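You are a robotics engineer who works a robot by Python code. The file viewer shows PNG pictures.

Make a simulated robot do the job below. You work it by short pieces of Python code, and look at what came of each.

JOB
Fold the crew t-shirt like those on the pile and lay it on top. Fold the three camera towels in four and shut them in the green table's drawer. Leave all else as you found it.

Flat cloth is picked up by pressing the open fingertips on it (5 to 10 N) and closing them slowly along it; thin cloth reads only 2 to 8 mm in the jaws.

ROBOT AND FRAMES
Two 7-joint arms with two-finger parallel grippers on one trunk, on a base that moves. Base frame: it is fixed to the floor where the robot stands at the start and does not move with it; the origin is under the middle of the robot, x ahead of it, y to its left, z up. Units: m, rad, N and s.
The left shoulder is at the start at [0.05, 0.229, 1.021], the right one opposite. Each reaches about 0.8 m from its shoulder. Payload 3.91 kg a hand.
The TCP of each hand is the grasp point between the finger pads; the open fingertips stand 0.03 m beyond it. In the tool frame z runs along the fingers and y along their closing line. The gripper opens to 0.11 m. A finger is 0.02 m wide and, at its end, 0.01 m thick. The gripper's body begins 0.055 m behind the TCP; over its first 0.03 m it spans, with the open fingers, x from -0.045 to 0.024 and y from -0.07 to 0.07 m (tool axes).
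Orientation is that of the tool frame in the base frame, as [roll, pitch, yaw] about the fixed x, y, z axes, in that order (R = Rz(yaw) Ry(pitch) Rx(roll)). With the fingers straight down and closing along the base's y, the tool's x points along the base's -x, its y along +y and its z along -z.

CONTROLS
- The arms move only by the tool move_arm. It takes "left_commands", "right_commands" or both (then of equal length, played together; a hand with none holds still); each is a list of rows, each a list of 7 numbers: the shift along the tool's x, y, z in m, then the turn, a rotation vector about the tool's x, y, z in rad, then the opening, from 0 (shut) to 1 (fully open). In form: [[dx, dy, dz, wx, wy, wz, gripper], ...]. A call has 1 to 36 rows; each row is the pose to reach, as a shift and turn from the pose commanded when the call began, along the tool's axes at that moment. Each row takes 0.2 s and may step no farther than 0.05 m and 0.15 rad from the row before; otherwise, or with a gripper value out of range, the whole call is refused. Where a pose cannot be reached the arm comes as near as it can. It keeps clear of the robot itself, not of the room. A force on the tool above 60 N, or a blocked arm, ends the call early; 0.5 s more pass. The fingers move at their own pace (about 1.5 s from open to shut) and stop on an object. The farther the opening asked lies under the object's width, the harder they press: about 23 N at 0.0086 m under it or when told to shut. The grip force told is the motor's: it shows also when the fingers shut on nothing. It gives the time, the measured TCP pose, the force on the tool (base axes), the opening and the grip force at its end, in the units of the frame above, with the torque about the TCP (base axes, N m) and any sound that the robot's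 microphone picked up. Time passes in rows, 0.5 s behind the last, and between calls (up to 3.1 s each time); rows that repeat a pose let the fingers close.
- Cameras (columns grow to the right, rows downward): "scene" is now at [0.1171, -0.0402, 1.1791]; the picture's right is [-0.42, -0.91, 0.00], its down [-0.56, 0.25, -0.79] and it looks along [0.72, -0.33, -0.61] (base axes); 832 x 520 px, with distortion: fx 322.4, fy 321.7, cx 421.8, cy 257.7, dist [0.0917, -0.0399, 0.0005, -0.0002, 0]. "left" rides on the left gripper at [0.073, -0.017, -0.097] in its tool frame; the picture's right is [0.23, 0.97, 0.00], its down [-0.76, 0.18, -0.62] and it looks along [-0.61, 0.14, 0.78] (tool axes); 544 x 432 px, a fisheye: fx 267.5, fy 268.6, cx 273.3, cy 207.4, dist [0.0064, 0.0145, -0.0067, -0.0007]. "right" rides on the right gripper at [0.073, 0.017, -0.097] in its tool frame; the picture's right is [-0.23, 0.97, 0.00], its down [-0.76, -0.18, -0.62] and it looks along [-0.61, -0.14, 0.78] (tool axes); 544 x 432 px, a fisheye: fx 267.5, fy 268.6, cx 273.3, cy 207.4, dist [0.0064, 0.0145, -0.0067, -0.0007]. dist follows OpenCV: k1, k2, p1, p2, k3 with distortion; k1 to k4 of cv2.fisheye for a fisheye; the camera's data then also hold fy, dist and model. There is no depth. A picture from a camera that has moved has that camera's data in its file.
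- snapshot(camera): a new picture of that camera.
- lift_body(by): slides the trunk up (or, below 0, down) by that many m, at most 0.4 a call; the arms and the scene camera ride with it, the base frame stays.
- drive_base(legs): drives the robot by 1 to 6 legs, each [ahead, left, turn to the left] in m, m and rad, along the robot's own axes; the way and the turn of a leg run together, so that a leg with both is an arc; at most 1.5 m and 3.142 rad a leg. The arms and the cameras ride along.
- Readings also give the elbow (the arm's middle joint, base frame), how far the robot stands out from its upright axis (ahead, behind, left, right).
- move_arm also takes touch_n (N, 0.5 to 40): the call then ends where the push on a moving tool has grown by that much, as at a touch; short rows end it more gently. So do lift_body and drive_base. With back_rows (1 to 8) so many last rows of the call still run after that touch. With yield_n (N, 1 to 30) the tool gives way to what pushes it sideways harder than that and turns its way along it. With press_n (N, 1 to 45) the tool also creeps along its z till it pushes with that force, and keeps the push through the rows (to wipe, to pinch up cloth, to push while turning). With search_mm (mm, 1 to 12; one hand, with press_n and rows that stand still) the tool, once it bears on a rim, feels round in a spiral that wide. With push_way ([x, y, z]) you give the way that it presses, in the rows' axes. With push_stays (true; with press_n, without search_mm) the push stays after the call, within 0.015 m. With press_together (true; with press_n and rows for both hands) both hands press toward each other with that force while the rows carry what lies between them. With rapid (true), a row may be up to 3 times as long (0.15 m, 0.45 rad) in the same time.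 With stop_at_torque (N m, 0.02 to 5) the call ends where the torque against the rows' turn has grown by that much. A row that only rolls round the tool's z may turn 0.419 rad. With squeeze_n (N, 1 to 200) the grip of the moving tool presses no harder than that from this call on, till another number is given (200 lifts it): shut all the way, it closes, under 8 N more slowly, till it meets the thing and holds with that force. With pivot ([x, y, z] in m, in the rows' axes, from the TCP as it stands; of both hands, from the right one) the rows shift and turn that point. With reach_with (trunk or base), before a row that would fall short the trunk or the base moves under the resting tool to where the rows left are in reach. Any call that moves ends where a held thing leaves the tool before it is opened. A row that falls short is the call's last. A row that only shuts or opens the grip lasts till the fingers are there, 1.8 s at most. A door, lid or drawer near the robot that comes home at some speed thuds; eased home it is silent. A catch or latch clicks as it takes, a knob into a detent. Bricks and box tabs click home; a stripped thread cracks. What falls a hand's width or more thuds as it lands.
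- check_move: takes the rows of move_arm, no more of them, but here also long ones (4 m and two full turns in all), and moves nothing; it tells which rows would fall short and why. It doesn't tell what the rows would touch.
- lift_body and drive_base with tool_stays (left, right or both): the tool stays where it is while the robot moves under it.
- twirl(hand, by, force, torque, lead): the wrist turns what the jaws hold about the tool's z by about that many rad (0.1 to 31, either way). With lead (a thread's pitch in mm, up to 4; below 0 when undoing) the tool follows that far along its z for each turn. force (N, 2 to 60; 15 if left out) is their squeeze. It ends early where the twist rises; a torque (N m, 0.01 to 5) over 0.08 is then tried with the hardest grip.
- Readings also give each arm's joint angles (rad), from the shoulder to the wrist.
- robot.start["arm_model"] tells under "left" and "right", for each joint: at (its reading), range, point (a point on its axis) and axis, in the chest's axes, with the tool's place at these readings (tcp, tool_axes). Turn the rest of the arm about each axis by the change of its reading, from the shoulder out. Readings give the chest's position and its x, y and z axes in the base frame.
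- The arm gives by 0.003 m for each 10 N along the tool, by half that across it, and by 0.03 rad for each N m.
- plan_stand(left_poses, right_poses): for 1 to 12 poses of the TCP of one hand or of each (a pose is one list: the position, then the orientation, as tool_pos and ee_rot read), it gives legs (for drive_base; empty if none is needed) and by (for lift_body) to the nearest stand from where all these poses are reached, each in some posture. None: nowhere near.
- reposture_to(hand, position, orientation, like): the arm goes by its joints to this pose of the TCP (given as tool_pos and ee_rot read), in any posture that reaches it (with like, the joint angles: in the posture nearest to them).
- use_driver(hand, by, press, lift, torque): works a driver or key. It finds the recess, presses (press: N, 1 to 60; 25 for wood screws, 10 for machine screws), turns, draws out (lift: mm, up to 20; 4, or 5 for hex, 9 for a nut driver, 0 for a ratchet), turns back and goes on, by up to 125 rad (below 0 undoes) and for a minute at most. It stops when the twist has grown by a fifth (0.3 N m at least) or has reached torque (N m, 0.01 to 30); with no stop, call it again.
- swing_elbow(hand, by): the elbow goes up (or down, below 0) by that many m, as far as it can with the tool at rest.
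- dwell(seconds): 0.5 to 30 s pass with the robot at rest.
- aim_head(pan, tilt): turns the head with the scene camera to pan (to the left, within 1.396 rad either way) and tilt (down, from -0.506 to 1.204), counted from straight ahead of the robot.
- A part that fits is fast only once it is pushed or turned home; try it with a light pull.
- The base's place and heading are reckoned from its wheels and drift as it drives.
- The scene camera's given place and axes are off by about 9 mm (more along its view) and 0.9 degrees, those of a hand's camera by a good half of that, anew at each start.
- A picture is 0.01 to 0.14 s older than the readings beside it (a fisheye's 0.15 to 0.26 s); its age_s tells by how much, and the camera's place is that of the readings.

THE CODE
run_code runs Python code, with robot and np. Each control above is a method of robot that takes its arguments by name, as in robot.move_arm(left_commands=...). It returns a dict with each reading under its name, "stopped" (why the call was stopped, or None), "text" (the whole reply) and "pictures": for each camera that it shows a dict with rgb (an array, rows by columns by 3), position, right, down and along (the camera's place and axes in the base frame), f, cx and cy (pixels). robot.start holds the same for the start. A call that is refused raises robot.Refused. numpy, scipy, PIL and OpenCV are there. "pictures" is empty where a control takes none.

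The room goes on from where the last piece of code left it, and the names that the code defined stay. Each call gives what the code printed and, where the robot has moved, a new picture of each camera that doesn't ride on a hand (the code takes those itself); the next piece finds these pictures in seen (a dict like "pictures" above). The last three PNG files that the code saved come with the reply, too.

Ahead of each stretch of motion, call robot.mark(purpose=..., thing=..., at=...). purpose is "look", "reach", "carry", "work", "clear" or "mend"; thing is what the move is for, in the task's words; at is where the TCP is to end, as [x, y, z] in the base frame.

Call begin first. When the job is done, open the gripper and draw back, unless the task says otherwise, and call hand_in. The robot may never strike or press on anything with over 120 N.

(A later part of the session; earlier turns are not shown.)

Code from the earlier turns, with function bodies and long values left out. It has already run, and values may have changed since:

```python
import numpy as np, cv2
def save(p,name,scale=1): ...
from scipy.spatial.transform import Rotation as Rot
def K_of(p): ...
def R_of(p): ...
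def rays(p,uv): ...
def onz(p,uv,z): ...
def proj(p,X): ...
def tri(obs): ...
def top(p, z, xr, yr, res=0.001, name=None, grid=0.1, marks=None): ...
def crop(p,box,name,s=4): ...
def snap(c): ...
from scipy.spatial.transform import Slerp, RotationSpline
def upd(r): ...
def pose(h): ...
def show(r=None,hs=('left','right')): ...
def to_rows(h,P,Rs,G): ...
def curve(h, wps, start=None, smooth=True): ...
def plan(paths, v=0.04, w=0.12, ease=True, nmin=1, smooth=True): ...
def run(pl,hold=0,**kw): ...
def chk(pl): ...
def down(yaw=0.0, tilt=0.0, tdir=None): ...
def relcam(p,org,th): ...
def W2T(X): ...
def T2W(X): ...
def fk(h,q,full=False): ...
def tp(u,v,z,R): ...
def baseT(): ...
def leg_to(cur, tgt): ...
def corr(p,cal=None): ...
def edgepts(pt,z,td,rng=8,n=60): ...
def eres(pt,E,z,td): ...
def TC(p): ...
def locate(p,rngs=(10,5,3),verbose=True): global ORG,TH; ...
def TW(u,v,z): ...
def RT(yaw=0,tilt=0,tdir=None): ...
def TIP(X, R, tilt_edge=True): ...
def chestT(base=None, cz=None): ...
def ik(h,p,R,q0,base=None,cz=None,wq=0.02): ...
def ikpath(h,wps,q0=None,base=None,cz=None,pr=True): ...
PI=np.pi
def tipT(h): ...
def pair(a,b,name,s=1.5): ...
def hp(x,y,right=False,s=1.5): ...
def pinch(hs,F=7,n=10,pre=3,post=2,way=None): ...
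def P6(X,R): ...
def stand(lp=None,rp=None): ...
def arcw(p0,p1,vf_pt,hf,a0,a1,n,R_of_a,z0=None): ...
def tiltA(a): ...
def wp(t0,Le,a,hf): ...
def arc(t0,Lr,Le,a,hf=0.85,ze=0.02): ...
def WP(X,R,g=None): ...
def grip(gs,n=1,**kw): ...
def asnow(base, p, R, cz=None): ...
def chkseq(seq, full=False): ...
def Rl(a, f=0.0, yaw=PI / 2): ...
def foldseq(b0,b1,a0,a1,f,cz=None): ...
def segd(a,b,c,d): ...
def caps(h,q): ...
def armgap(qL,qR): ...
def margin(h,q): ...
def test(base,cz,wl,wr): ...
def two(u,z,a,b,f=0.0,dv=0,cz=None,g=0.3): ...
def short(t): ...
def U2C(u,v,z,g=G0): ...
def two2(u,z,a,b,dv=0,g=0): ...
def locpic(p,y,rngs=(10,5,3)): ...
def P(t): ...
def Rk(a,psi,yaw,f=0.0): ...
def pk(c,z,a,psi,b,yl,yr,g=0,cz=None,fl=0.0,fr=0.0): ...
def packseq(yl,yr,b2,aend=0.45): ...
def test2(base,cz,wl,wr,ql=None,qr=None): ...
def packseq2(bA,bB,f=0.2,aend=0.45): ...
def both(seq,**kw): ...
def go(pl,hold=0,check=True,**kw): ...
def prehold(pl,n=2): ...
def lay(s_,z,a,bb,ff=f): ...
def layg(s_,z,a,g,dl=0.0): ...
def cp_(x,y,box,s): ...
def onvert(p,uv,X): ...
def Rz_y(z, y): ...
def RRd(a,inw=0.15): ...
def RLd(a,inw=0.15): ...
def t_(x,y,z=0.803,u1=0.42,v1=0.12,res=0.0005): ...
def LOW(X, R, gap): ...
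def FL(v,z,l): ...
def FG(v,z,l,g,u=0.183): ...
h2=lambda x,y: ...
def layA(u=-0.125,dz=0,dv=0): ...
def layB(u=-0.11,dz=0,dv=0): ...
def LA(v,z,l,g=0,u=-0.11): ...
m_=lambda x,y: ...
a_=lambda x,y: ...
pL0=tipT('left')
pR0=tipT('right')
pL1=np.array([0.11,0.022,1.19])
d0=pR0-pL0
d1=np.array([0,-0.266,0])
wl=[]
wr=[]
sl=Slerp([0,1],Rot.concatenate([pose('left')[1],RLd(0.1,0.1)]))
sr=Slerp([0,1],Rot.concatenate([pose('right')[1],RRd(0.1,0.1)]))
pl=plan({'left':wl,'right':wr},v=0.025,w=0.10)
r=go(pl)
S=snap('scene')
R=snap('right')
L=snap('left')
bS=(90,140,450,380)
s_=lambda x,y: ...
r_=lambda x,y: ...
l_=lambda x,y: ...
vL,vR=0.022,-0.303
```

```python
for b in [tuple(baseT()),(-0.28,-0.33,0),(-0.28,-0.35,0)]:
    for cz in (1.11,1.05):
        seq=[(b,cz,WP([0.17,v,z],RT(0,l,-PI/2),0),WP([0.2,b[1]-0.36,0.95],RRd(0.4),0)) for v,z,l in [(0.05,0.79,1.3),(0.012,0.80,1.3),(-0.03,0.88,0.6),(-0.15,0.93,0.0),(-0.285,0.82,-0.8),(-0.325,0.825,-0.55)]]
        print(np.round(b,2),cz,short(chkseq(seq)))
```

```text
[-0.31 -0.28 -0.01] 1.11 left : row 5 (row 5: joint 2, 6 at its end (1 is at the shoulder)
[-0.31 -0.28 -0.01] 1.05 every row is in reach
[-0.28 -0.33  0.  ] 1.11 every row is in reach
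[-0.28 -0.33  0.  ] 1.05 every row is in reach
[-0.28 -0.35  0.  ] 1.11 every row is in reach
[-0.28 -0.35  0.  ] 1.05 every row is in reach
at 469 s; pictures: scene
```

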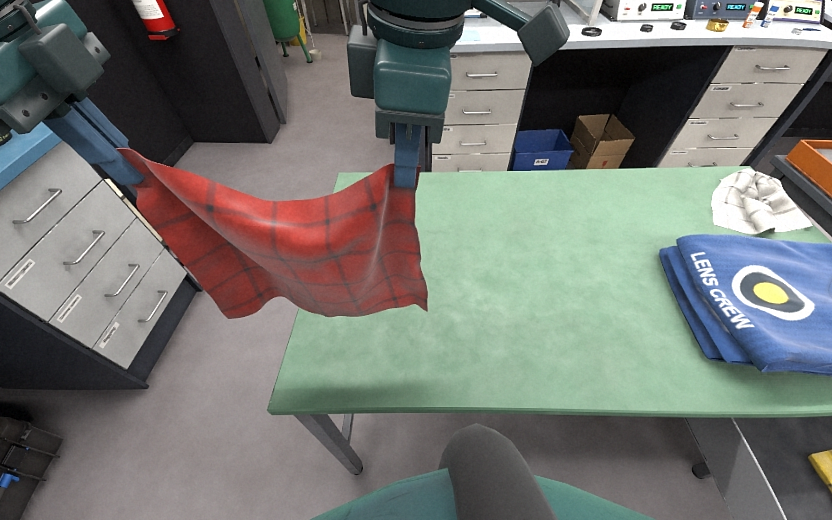

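```python
robot.mark(purpose='carry',thing='red camera towel',at=[float(a) for a in TIP([0.10,vR,1.095],RRd(0.1,0.05))])
r=upd(robot.drive_base(legs=[leg_to(baseT(),(-0.29,-0.335,0.0))])); print(r['stopped'])
S=snap('scene'); locate(S)
vL,vR=0.022,-0.300
r=go(plan({'left':[WP([0.10,vL,1.10],RLd(0.1,0.05),0)],'right':[WP([0.10,vR,1.10],RRd(0.1,0.05),0)]},v=0.015)); show(r)
S=snap('scene'); crop(S,(90,180,450,400),'Sc.png',4)
```

```text
None
edges [27, 41, 5, 36] res 0.26 baseT [-0.29  -0.334  0.002] -> [-0.289 -0.335  0.003]
t 473.9 stopped: None base [0.4284, 0.2393, -0.114] chest [0.4288, 0.2389, 1.2607]
  left [0.8535, 0.5507, 1.1298] [3.046, 0.053, 1.456] F [-0.1, -0.5, -0.2] gap 0.002 gf 23.1 q [2.3, 1.377, -2.176, 2.047, 1.723, -1.504, -0.934]
  right [0.8152, 0.2279, 1.1293] [-3.042, 0.054, -1.686] F [0.0, 0.1, 0.0] gap 0.002 gf 23.1 q [1.899, 0.206, -1.723, 1.806, 1.766, -1.367, 0.002]
at 474 s; pictures: scene, Sc.png
```

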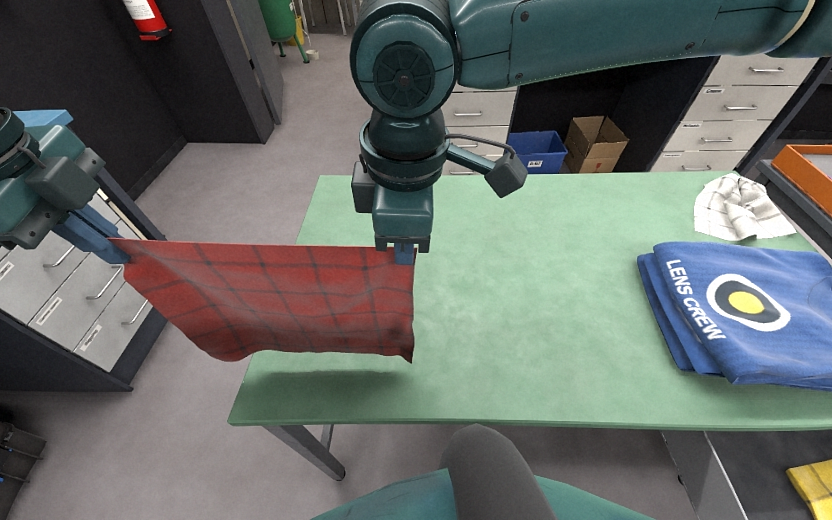

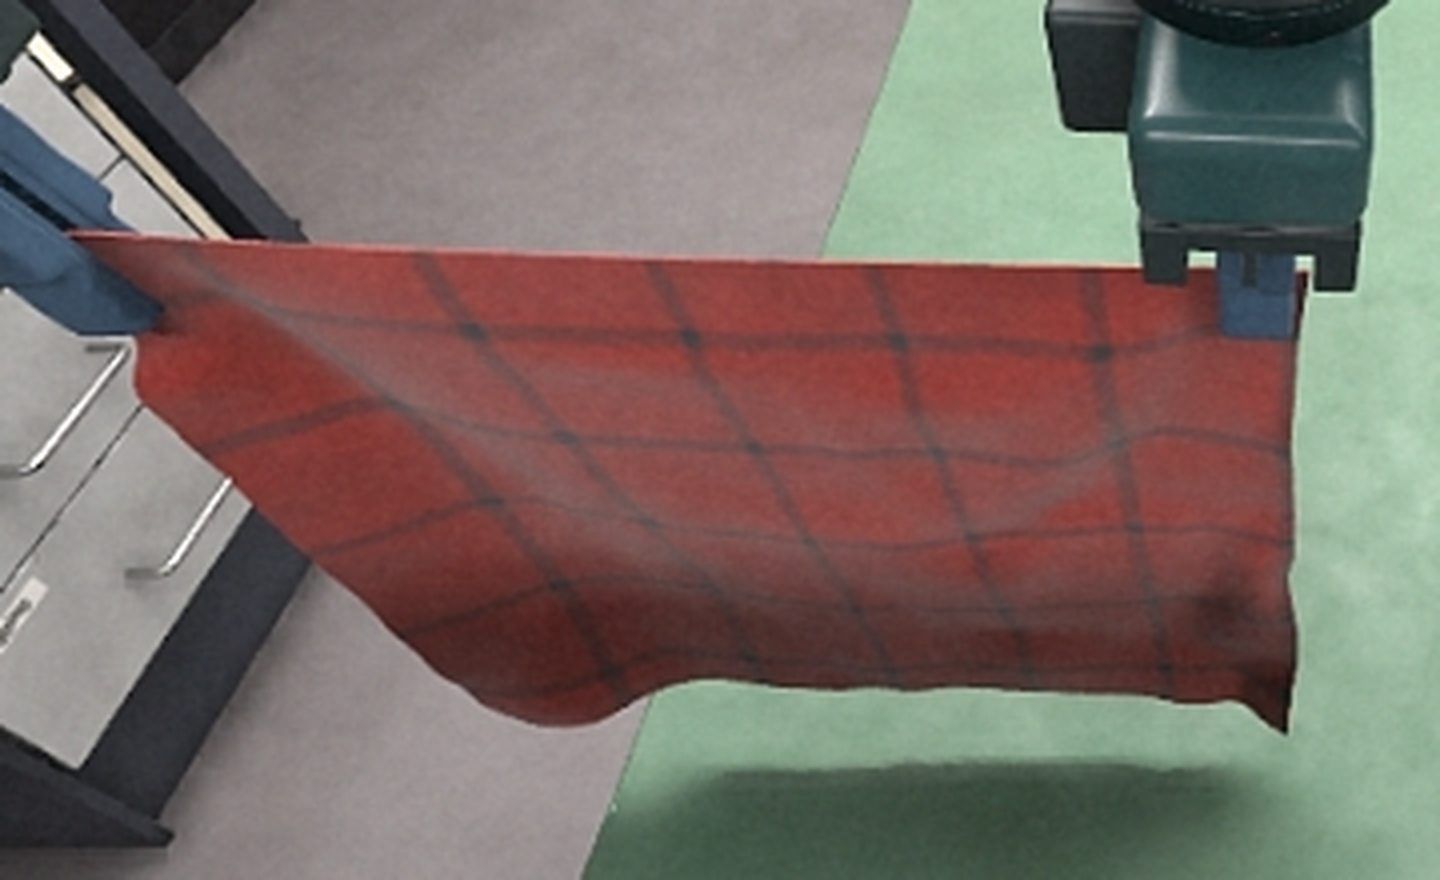

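```python
path=[(0.112,1.074,0.1),(0.15,1.048,0.05),(0.205,1.0,0.0),(0.27,0.918,0.0)]
pl=plan({'left':[WP([u,vL,z],RLd(a,-0.12),0) for u,z,a in path],'right':[WP([u,vR,z],RRd(a,0.03),0) for u,z,a in path]},v=0.02)
robot.mark(purpose='work',thing='red camera towel: first fold',at=[float(a) for a in pl['right'][0][-1]])
r=go(pl); show(r)
S=snap('scene'); L=snap('left'); R=snap('right')
top(TC(S),0.801,(-0.02,0.42),(-0.40,0.12),0.0005,'T.png',0.05); pair(L,R,'P.png')
```

```text
t 477.2 stopped: None base [0.4283, 0.2393, -0.114] chest [0.4287, 0.2387, 1.2604]
  left [1.0251, 0.5255, 0.9484] [3.137, -0.124, 1.454] F [-0.1, 0.1, 0.1] gap 0.002 gf 22.9 q [1.613, 0.703, -2.1, 1.155, 1.693, -1.175, -1.131]
  right [0.9874, 0.2073, 0.9487] [-3.135, 0.025, -1.686] F [0.4, 0.0, 0.0] gap 0.002 gf 23.4 q [1.445, -0.106, -1.848, 0.75, 1.691, -1.278, -0.717]
at 477 s; pictures: scene, T.png, P.png
```

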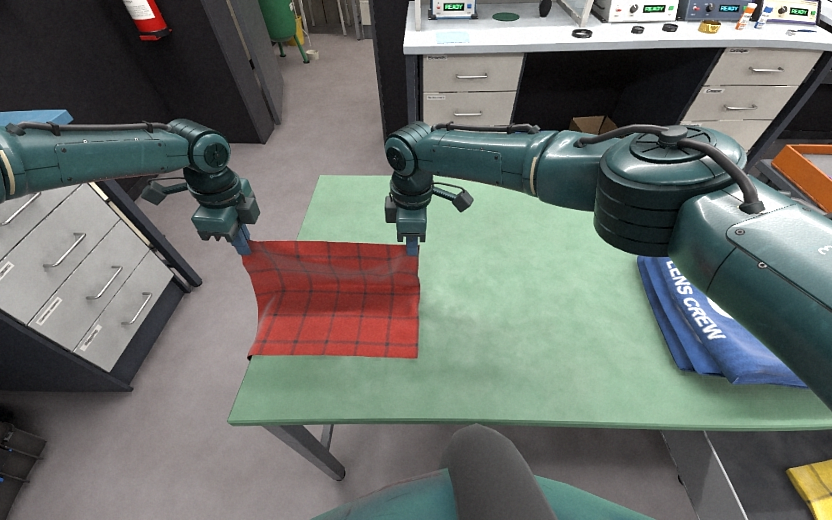

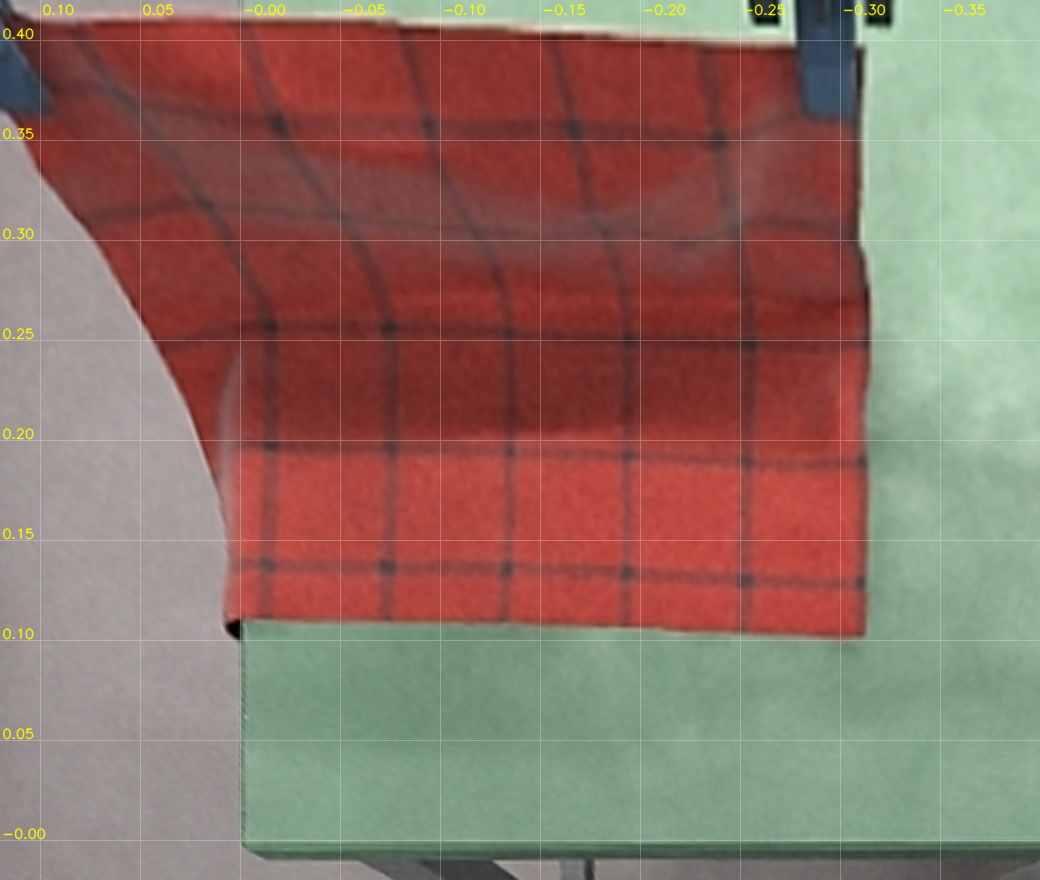

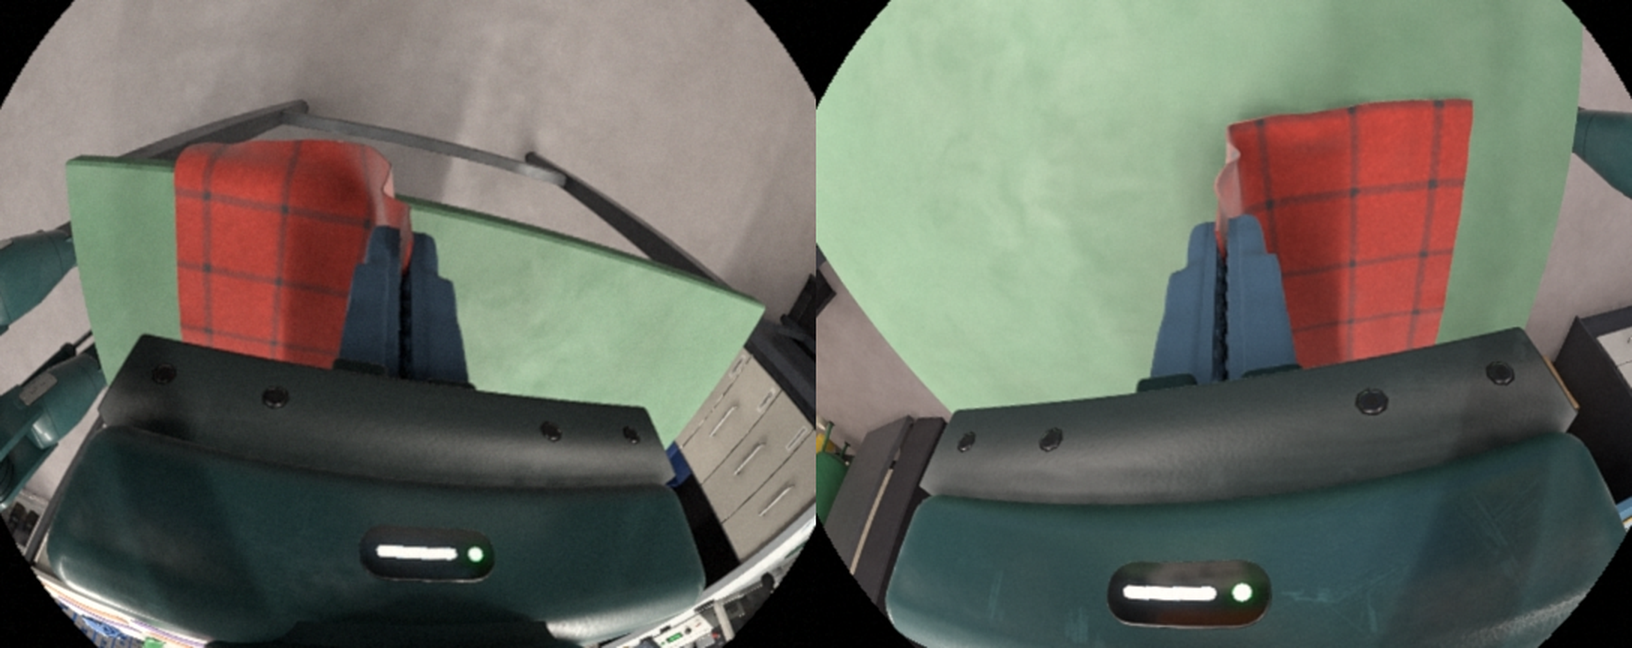

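```python
path=[(0.228,0.902,0.28,0.3),(0.186,0.875,0.52,0.7),(0.152,0.844,0.75,1),(0.131,0.820,0.9,1)]
pl=plan({'left':[WP([u+0.008*k,vL+0.001*k,z-0.002*k],RLd(a,-0.1),0) for u,z,a,k in path],'right':[WP([u,vR+0.001*k,z],RRd(a,0.03),0) for u,z,a,k in path]},v=0.018,w=0.1)
r=go(pl); show(r)
S=snap('scene'); L=snap('left'); R=snap('right')
top(TC(S),0.803,(-0.02,0.42),(-0.40,0.12),0.0005,'T.png',0.05); pair(L,R,'P.png')
```

```text
t 480.6 stopped: None base [0.4284, 0.2393, -0.114] chest [0.4284, 0.2389, 1.2613]
  left [0.8717, 0.5444, 0.8373] [2.253, -0.161, 1.456] F [-0.1, 0.2, 0.1] gap 0.002 gf 22.3 q [1.025, 1.175, -2.091, 1.913, -0.419, -0.913, 0.382]
  right [0.8258, 0.2294, 0.8405] [-2.246, 0.056, -1.689] F [0.2, -0.3, 0.1] gap 0.002 gf 23.4 q [1.164, -0.028, -2.241, 1.644, 0.206, -1.471, 0.721]
at 481 s; pictures: scene, T.png, P.png
```

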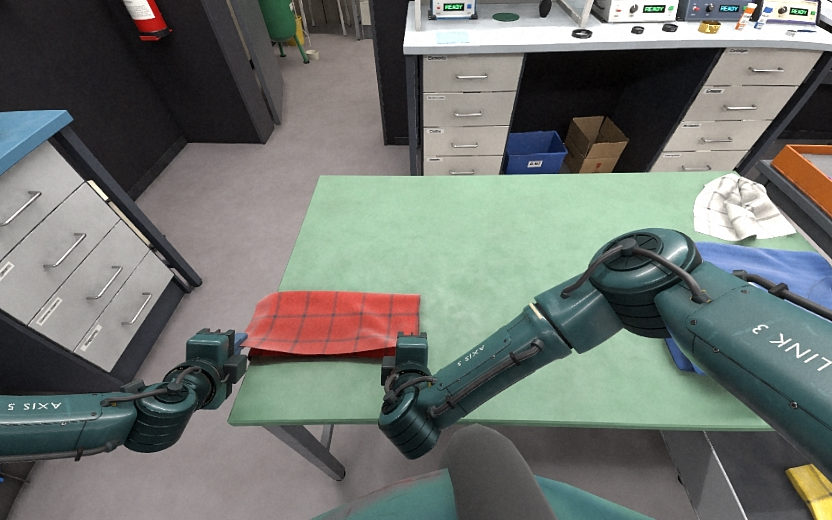

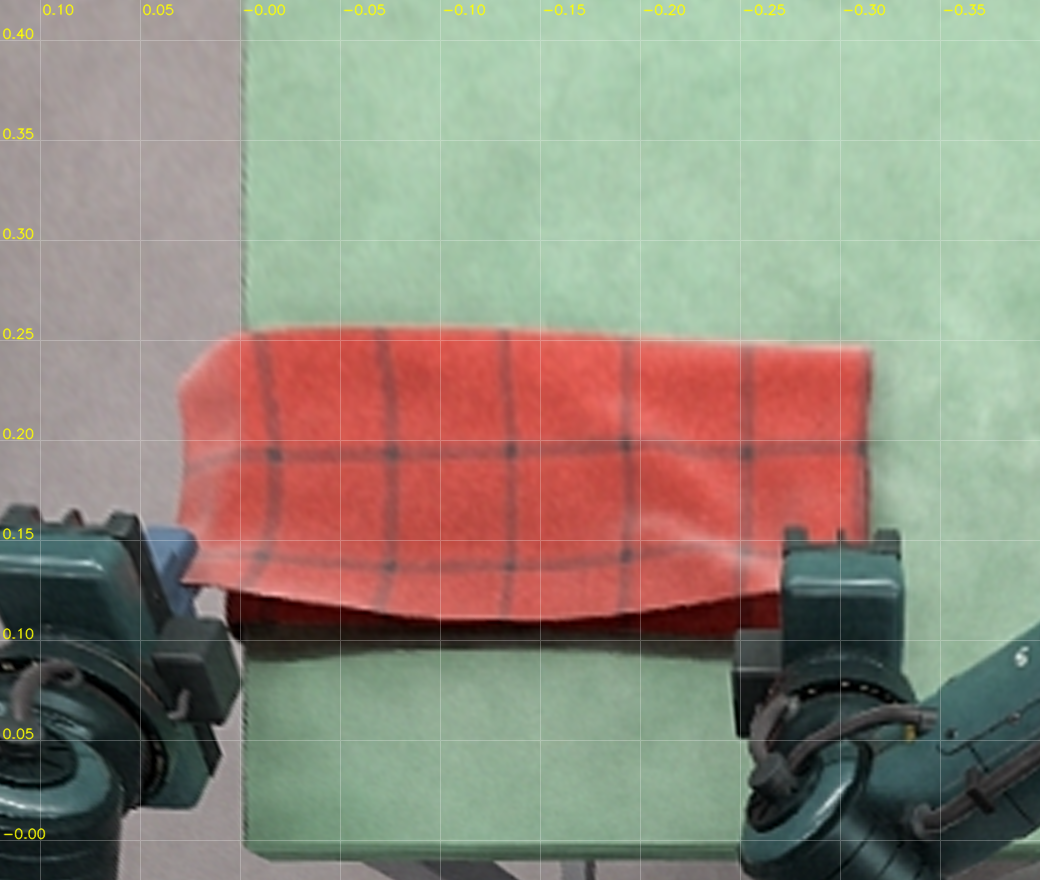

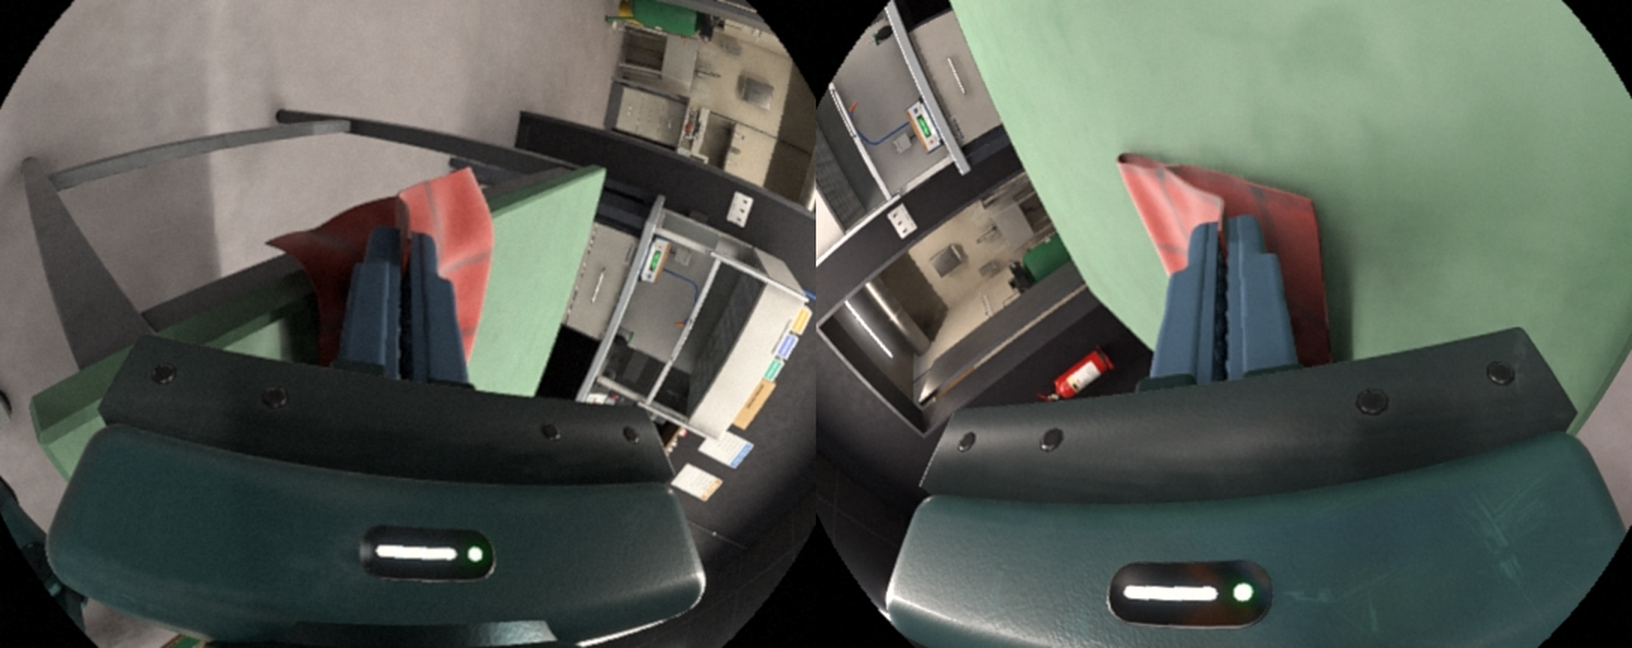

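```python
robot.mark(purpose='clear',thing='red camera towel',at=[float(a) for a in T2W([0.18,-0.62,1.13])])
r=grip({'left':0.14,'right':0.14})
tl,tr=tipT('left'),tipT('right'); Rl0,Rr0=pose('left')[1],pose('right')[1]
pl=plan({'left':[WP(tl+[-0.026,0.022,0.006],Rl0,0.16),WP([0.125,0.075,0.89],RT(-0.8,0.7,-0.7),0.4),WP([0.175,0.07,0.975],RT(0,1.25,-PI/2),0.58)],
         'right':[WP(tr+[-0.028,-0.018,0.006],Rr0,0.16),WP([0.11,-0.41,0.91],RRd(0.7),0.2),WP([0.20,-0.62,1.11],RRd(0.35),0.3)]},v=0.035,w=0.14)
r=go(pl)
robot.mark(purpose='reach',thing='red camera towel, short side',at=[float(a) for a in TIP([0.18,0.012,0.797],RT(0,1.3,-PI/2))])
r=upd(robot.lift_body(by=-0.18)); show(r); print(tipT('left'))
S=snap('scene'); L=snap('left')
top(TC(S),0.803,(-0.02,0.42),(-0.40,0.12),0.0005,'T.png',0.05); save(L,'L.png',2)
```

```text
t 488.9 stopped: None base [0.4284, 0.2393, -0.114] chest [0.4287, 0.2388, 1.0805]
  left [0.9392, 0.6161, 0.8049] [-1.888, 0.003, 3.019] F [0.2, 0.1, 0.0] gap 0.063 gf 0.1 q [1.091, 0.885, -1.578, 0.398, 2.847, -1.897, -0.607]
  right [0.8695, -0.1028, 0.9595] [-2.796, 0.15, -1.689] F [0.1, -0.1, 0.1] gap 0.033 gf 0.0 q [2.154, 1.129, -2.096, 1.941, 1.66, -1.147, -0.768]
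[0.17429644 0.07020735 0.79554271]
at 489 s; pictures: scene, T.png, L.png
```

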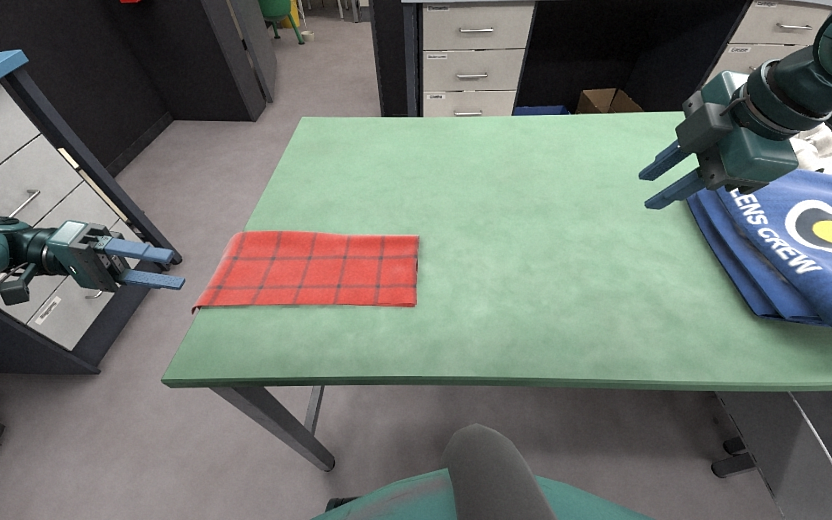

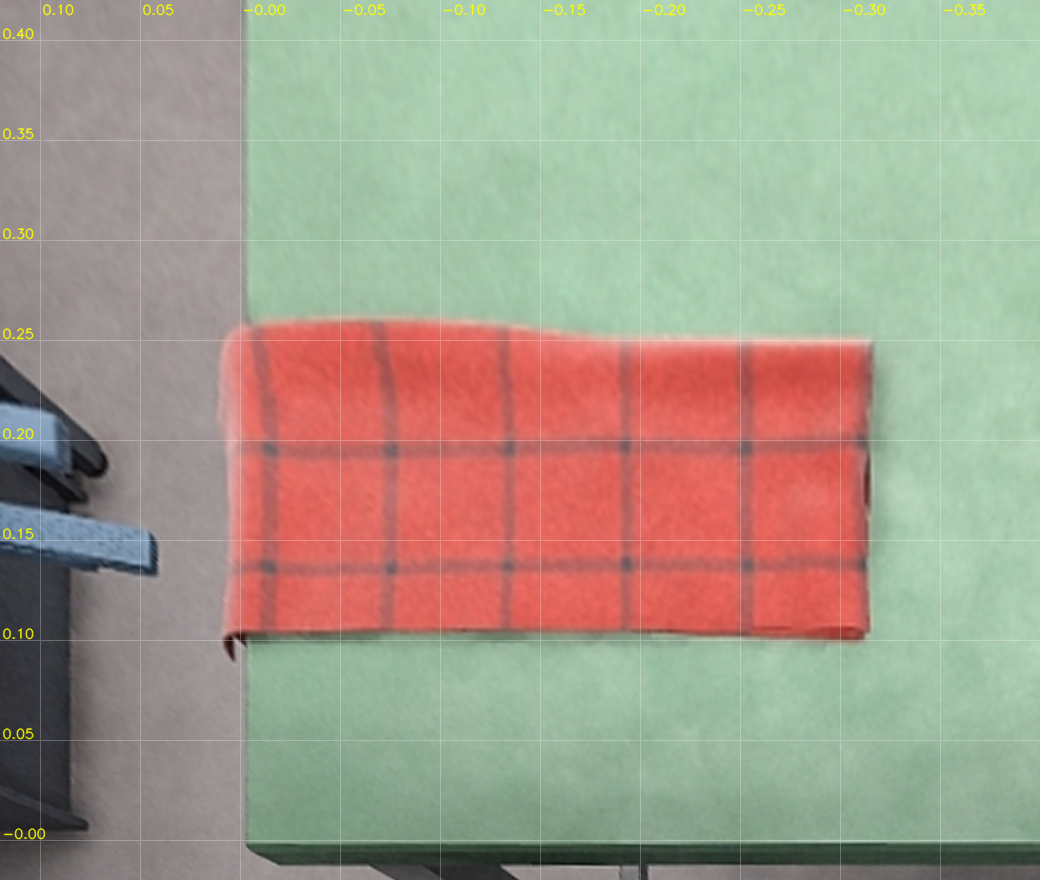

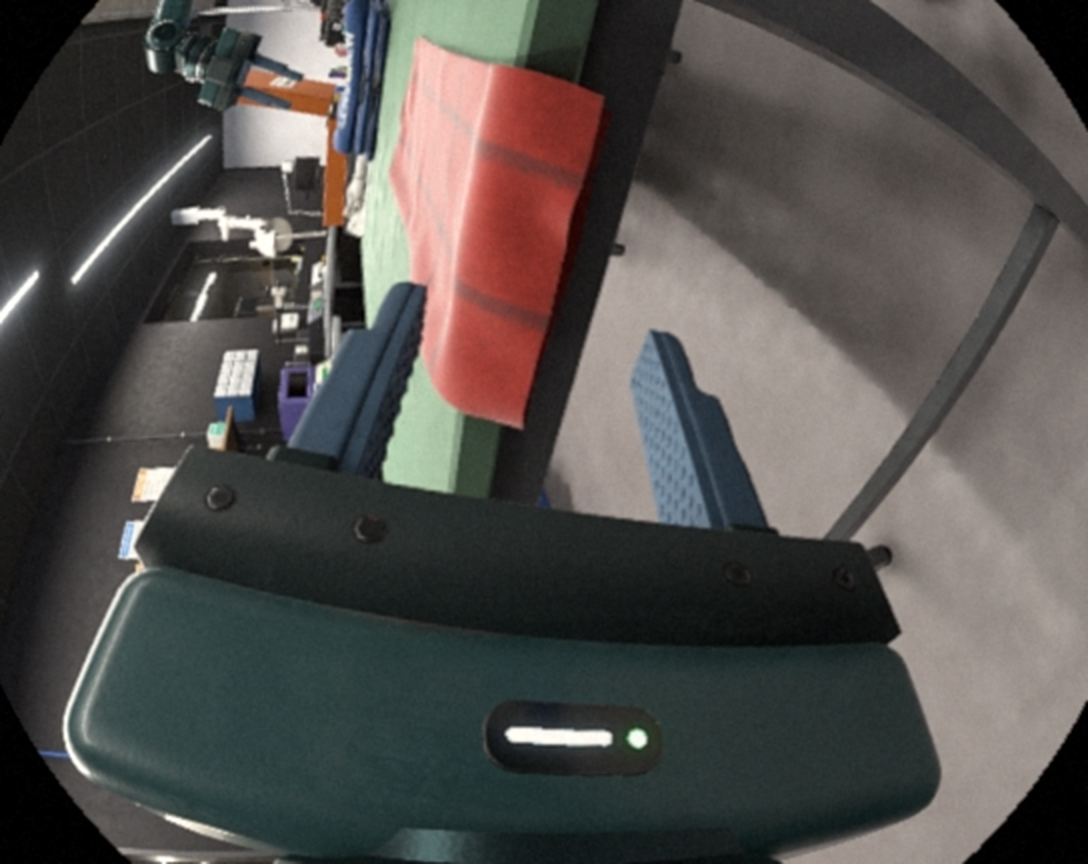

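```python
Rg=RT(0,1.3,-PI/2); ug=0.178
pl=plan({'left':[LOW([ug,0.04,0.753],Rg,0.06),LOW([ug,0.006,0.753],Rg,0.06)]},v=0.018)
r=go(pl)
pl=plan({'left':[LOW([ug,0.007,0.763],Rg,0.06),LOW([ug,0.015,0.775],Rg,0.055),LOW([ug,0.016,0.794],Rg,0.04)]},v=0.007,ease=False)
r=go(pl); show(r,['left'])
L=snap('left'); S=snap('scene'); save(L,'L.png',2); crop(S,(130,200,290,330),'Sc.png',6)
```

```text
t 492.2 stopped: None base [0.4284, 0.2393, -0.114] chest [0.4287, 0.2387, 1.0812]
  left [0.9356, 0.5567, 0.8212] [-1.845, 0.007, 3.028] F [0.0, 0.1, -0.3] gap 0.0398 gf 0.1 q [0.831, 1.004, -1.011, 0.874, 2.587, -1.67, -0.356]
at 492 s; pictures: scene, L.png, Sc.png
```

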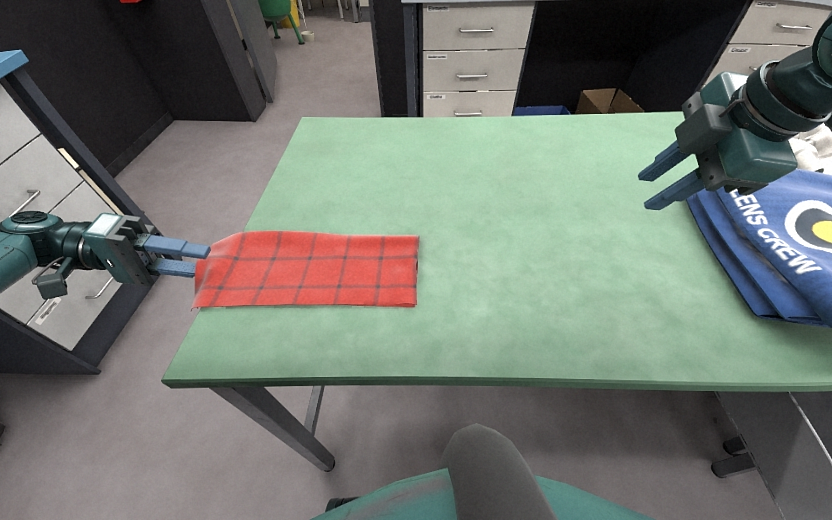

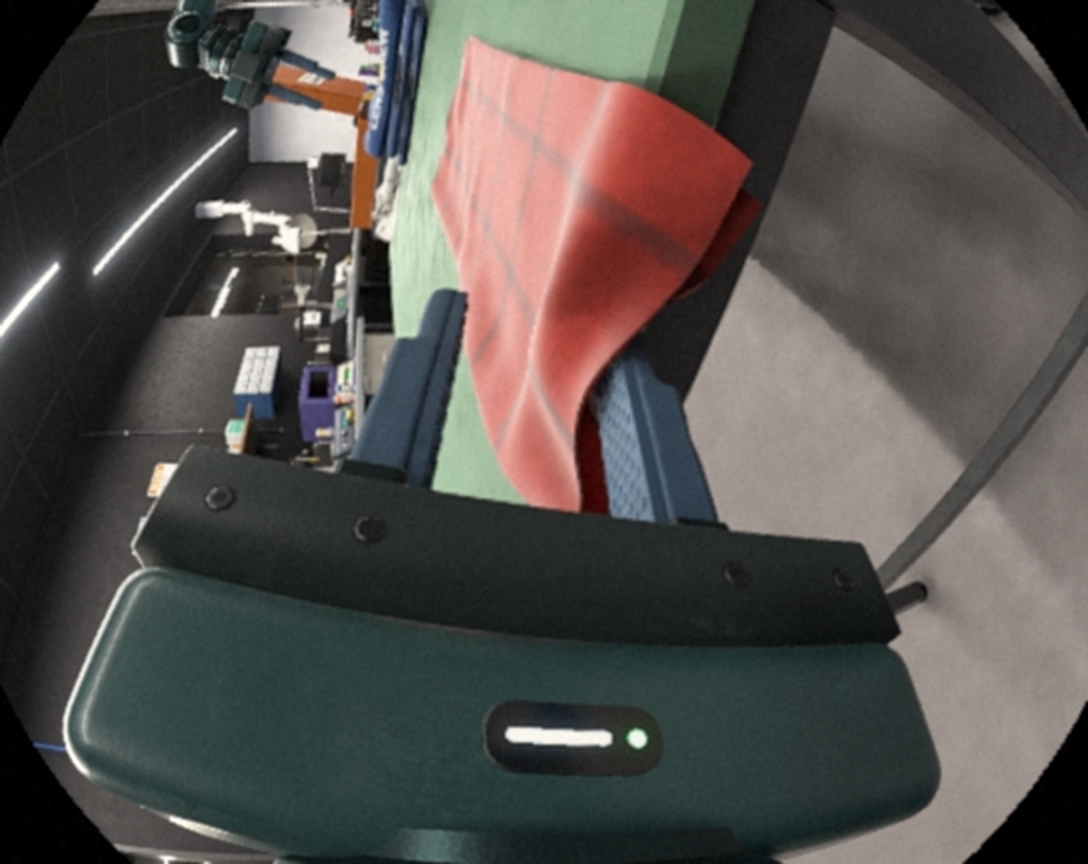

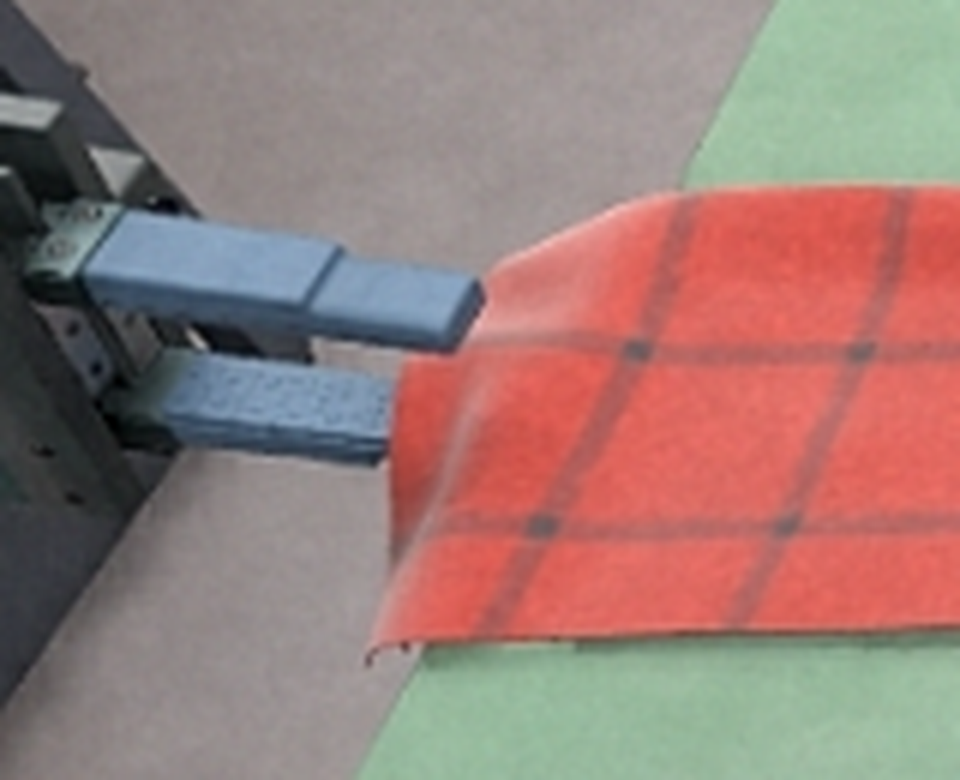

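```python
r=go(plan({'left':[LOW([ug,0.014,0.799],Rg,0.0)]},v=0.005,ease=False,nmin=3),hold=1)
if r['left_gripper_force']<15: r=grip({'left':0.0})
show(r,['left'])
def FL(v,z,l,g=0,u=0.177): return WP([u,v,z],RT(0,l,-PI/2),g)
pl=plan({'left':[FL(-0.008,0.86,0.95),FL(-0.068,0.915,0.45),FL(-0.15,0.928,-0.1),FL(-0.21,0.90,-0.5),FL(-0.252,0.858,-0.8)]},v=0.028,w=0.12)
robot.mark(purpose='work',thing='red camera towel: second fold',at=[float(a) for a in FL(-0.275,0.82,-0.85)[0]])
r=go(pl); show(r,['left'])
L=snap('left'); S=snap('scene'); save(L,'L.png',2); crop(S,(260,170,480,340),'Sc.png',5)
```

```text
t 493.3 stopped: None base [0.4283, 0.2393, -0.114] chest [0.4284, 0.2385, 1.0813]
  left [0.9362, 0.5605, 0.8079] [-1.838, 0.0, 3.023] F [-0.1, -0.5, 1.9] gap 0.0027 gf 22.9 q [0.831, 0.96, -1.012, 0.789, 2.569, -1.712, -0.391]
t 497.5 stopped: None base [0.4284, 0.2393, -0.114] chest [0.4287, 0.2386, 1.0812]
  left [0.8983, 0.2459, 0.8787] [2.341, -0.005, 3.026] F [-0.1, 0.3, -0.3] gap 0.0027 gf 22.6 q [1.796, -0.133, -2.145, 1.237, 1.749, -1.859, 1.22]
at 498 s; pictures: scene, L.png, Sc.png
```

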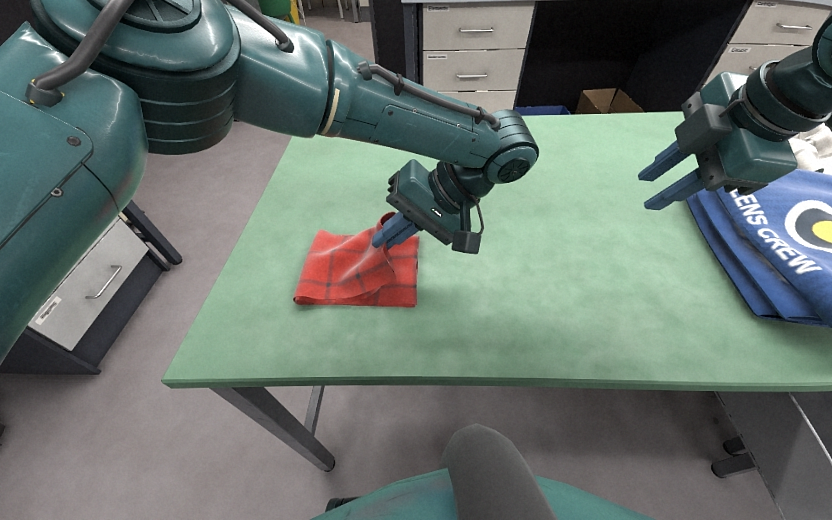

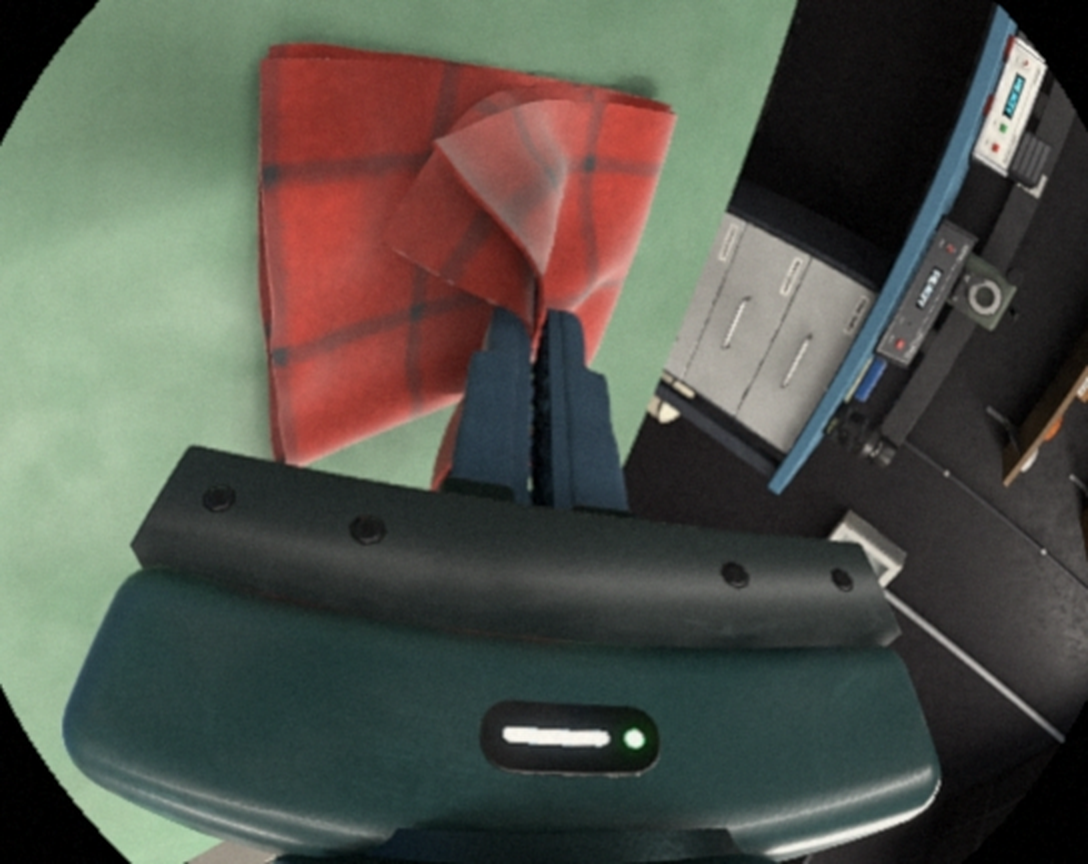

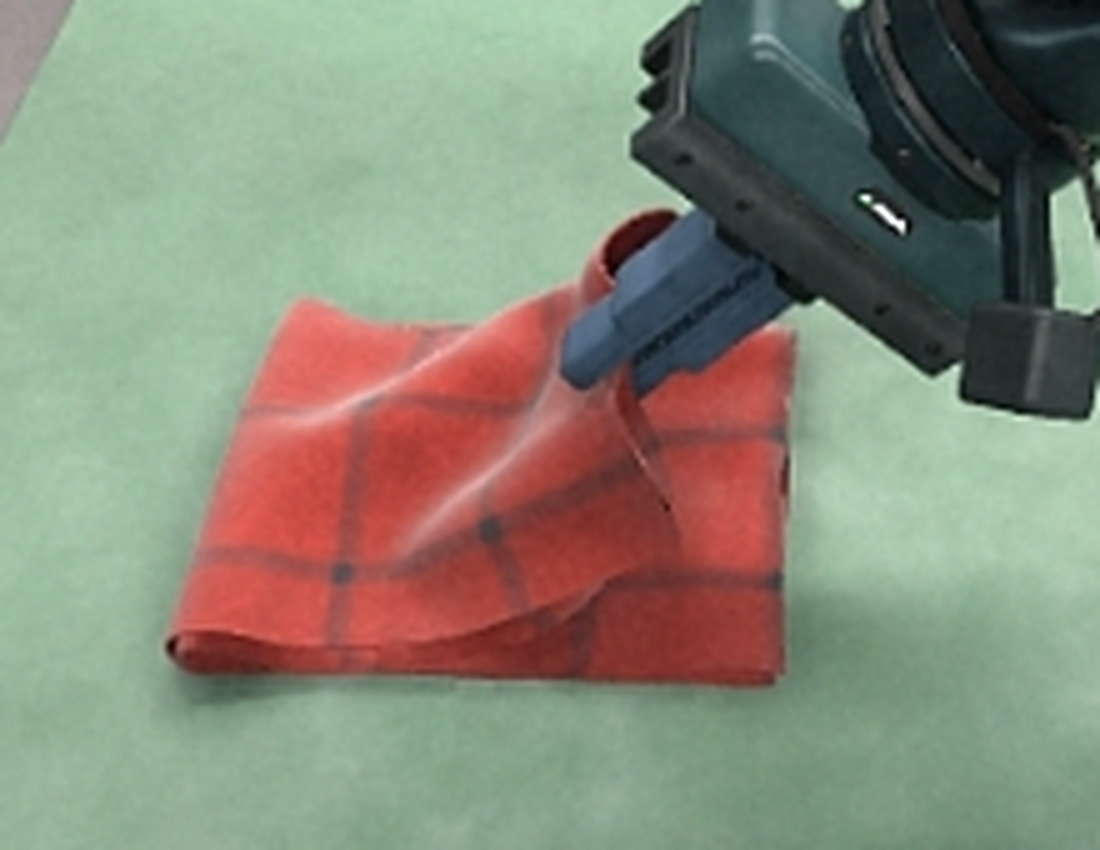

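```python
R=snap('right'); save(R,'R.png',2)
bS=(260,170,480,340); s_=lambda x,y:(TC(S),cp_(x,y,bS,5)); l_=lambda x,y:(TC(L),h2(x,y))
for n,o in {'outer':[s_(682,565),l_(437,141)],'inner':[s_(600,600),l_(388,248)],'inner2':[s_(682,565),l_(388,248)],'outer2':[s_(615,578),l_(437,141)],'fold':[s_(168,645),l_(675,115)]}.items():
    X_,e=tri(o); print(n,X_.round(3),np.round(e,4))
crop(S,(340,230,430,315),'Sc.png',11); crop(L,(170,30,320,200),'Lc.png',6)
```

```text
outer [ 0.125 -0.283  0.834] [0.0039 0.0039]
inner [ 0.184 -0.243  0.748] [0.0124 0.0124]
inner2 [ 0.158 -0.277  0.803] [0.0114 0.0114]
outer2 [ 0.134 -0.262  0.811] [0.0003 0.0003]
fold [ 0.116 -0.13   0.804] [0.0009 0.0009]
at 498 s; pictures: R.png, Sc.png, Lc.png
```

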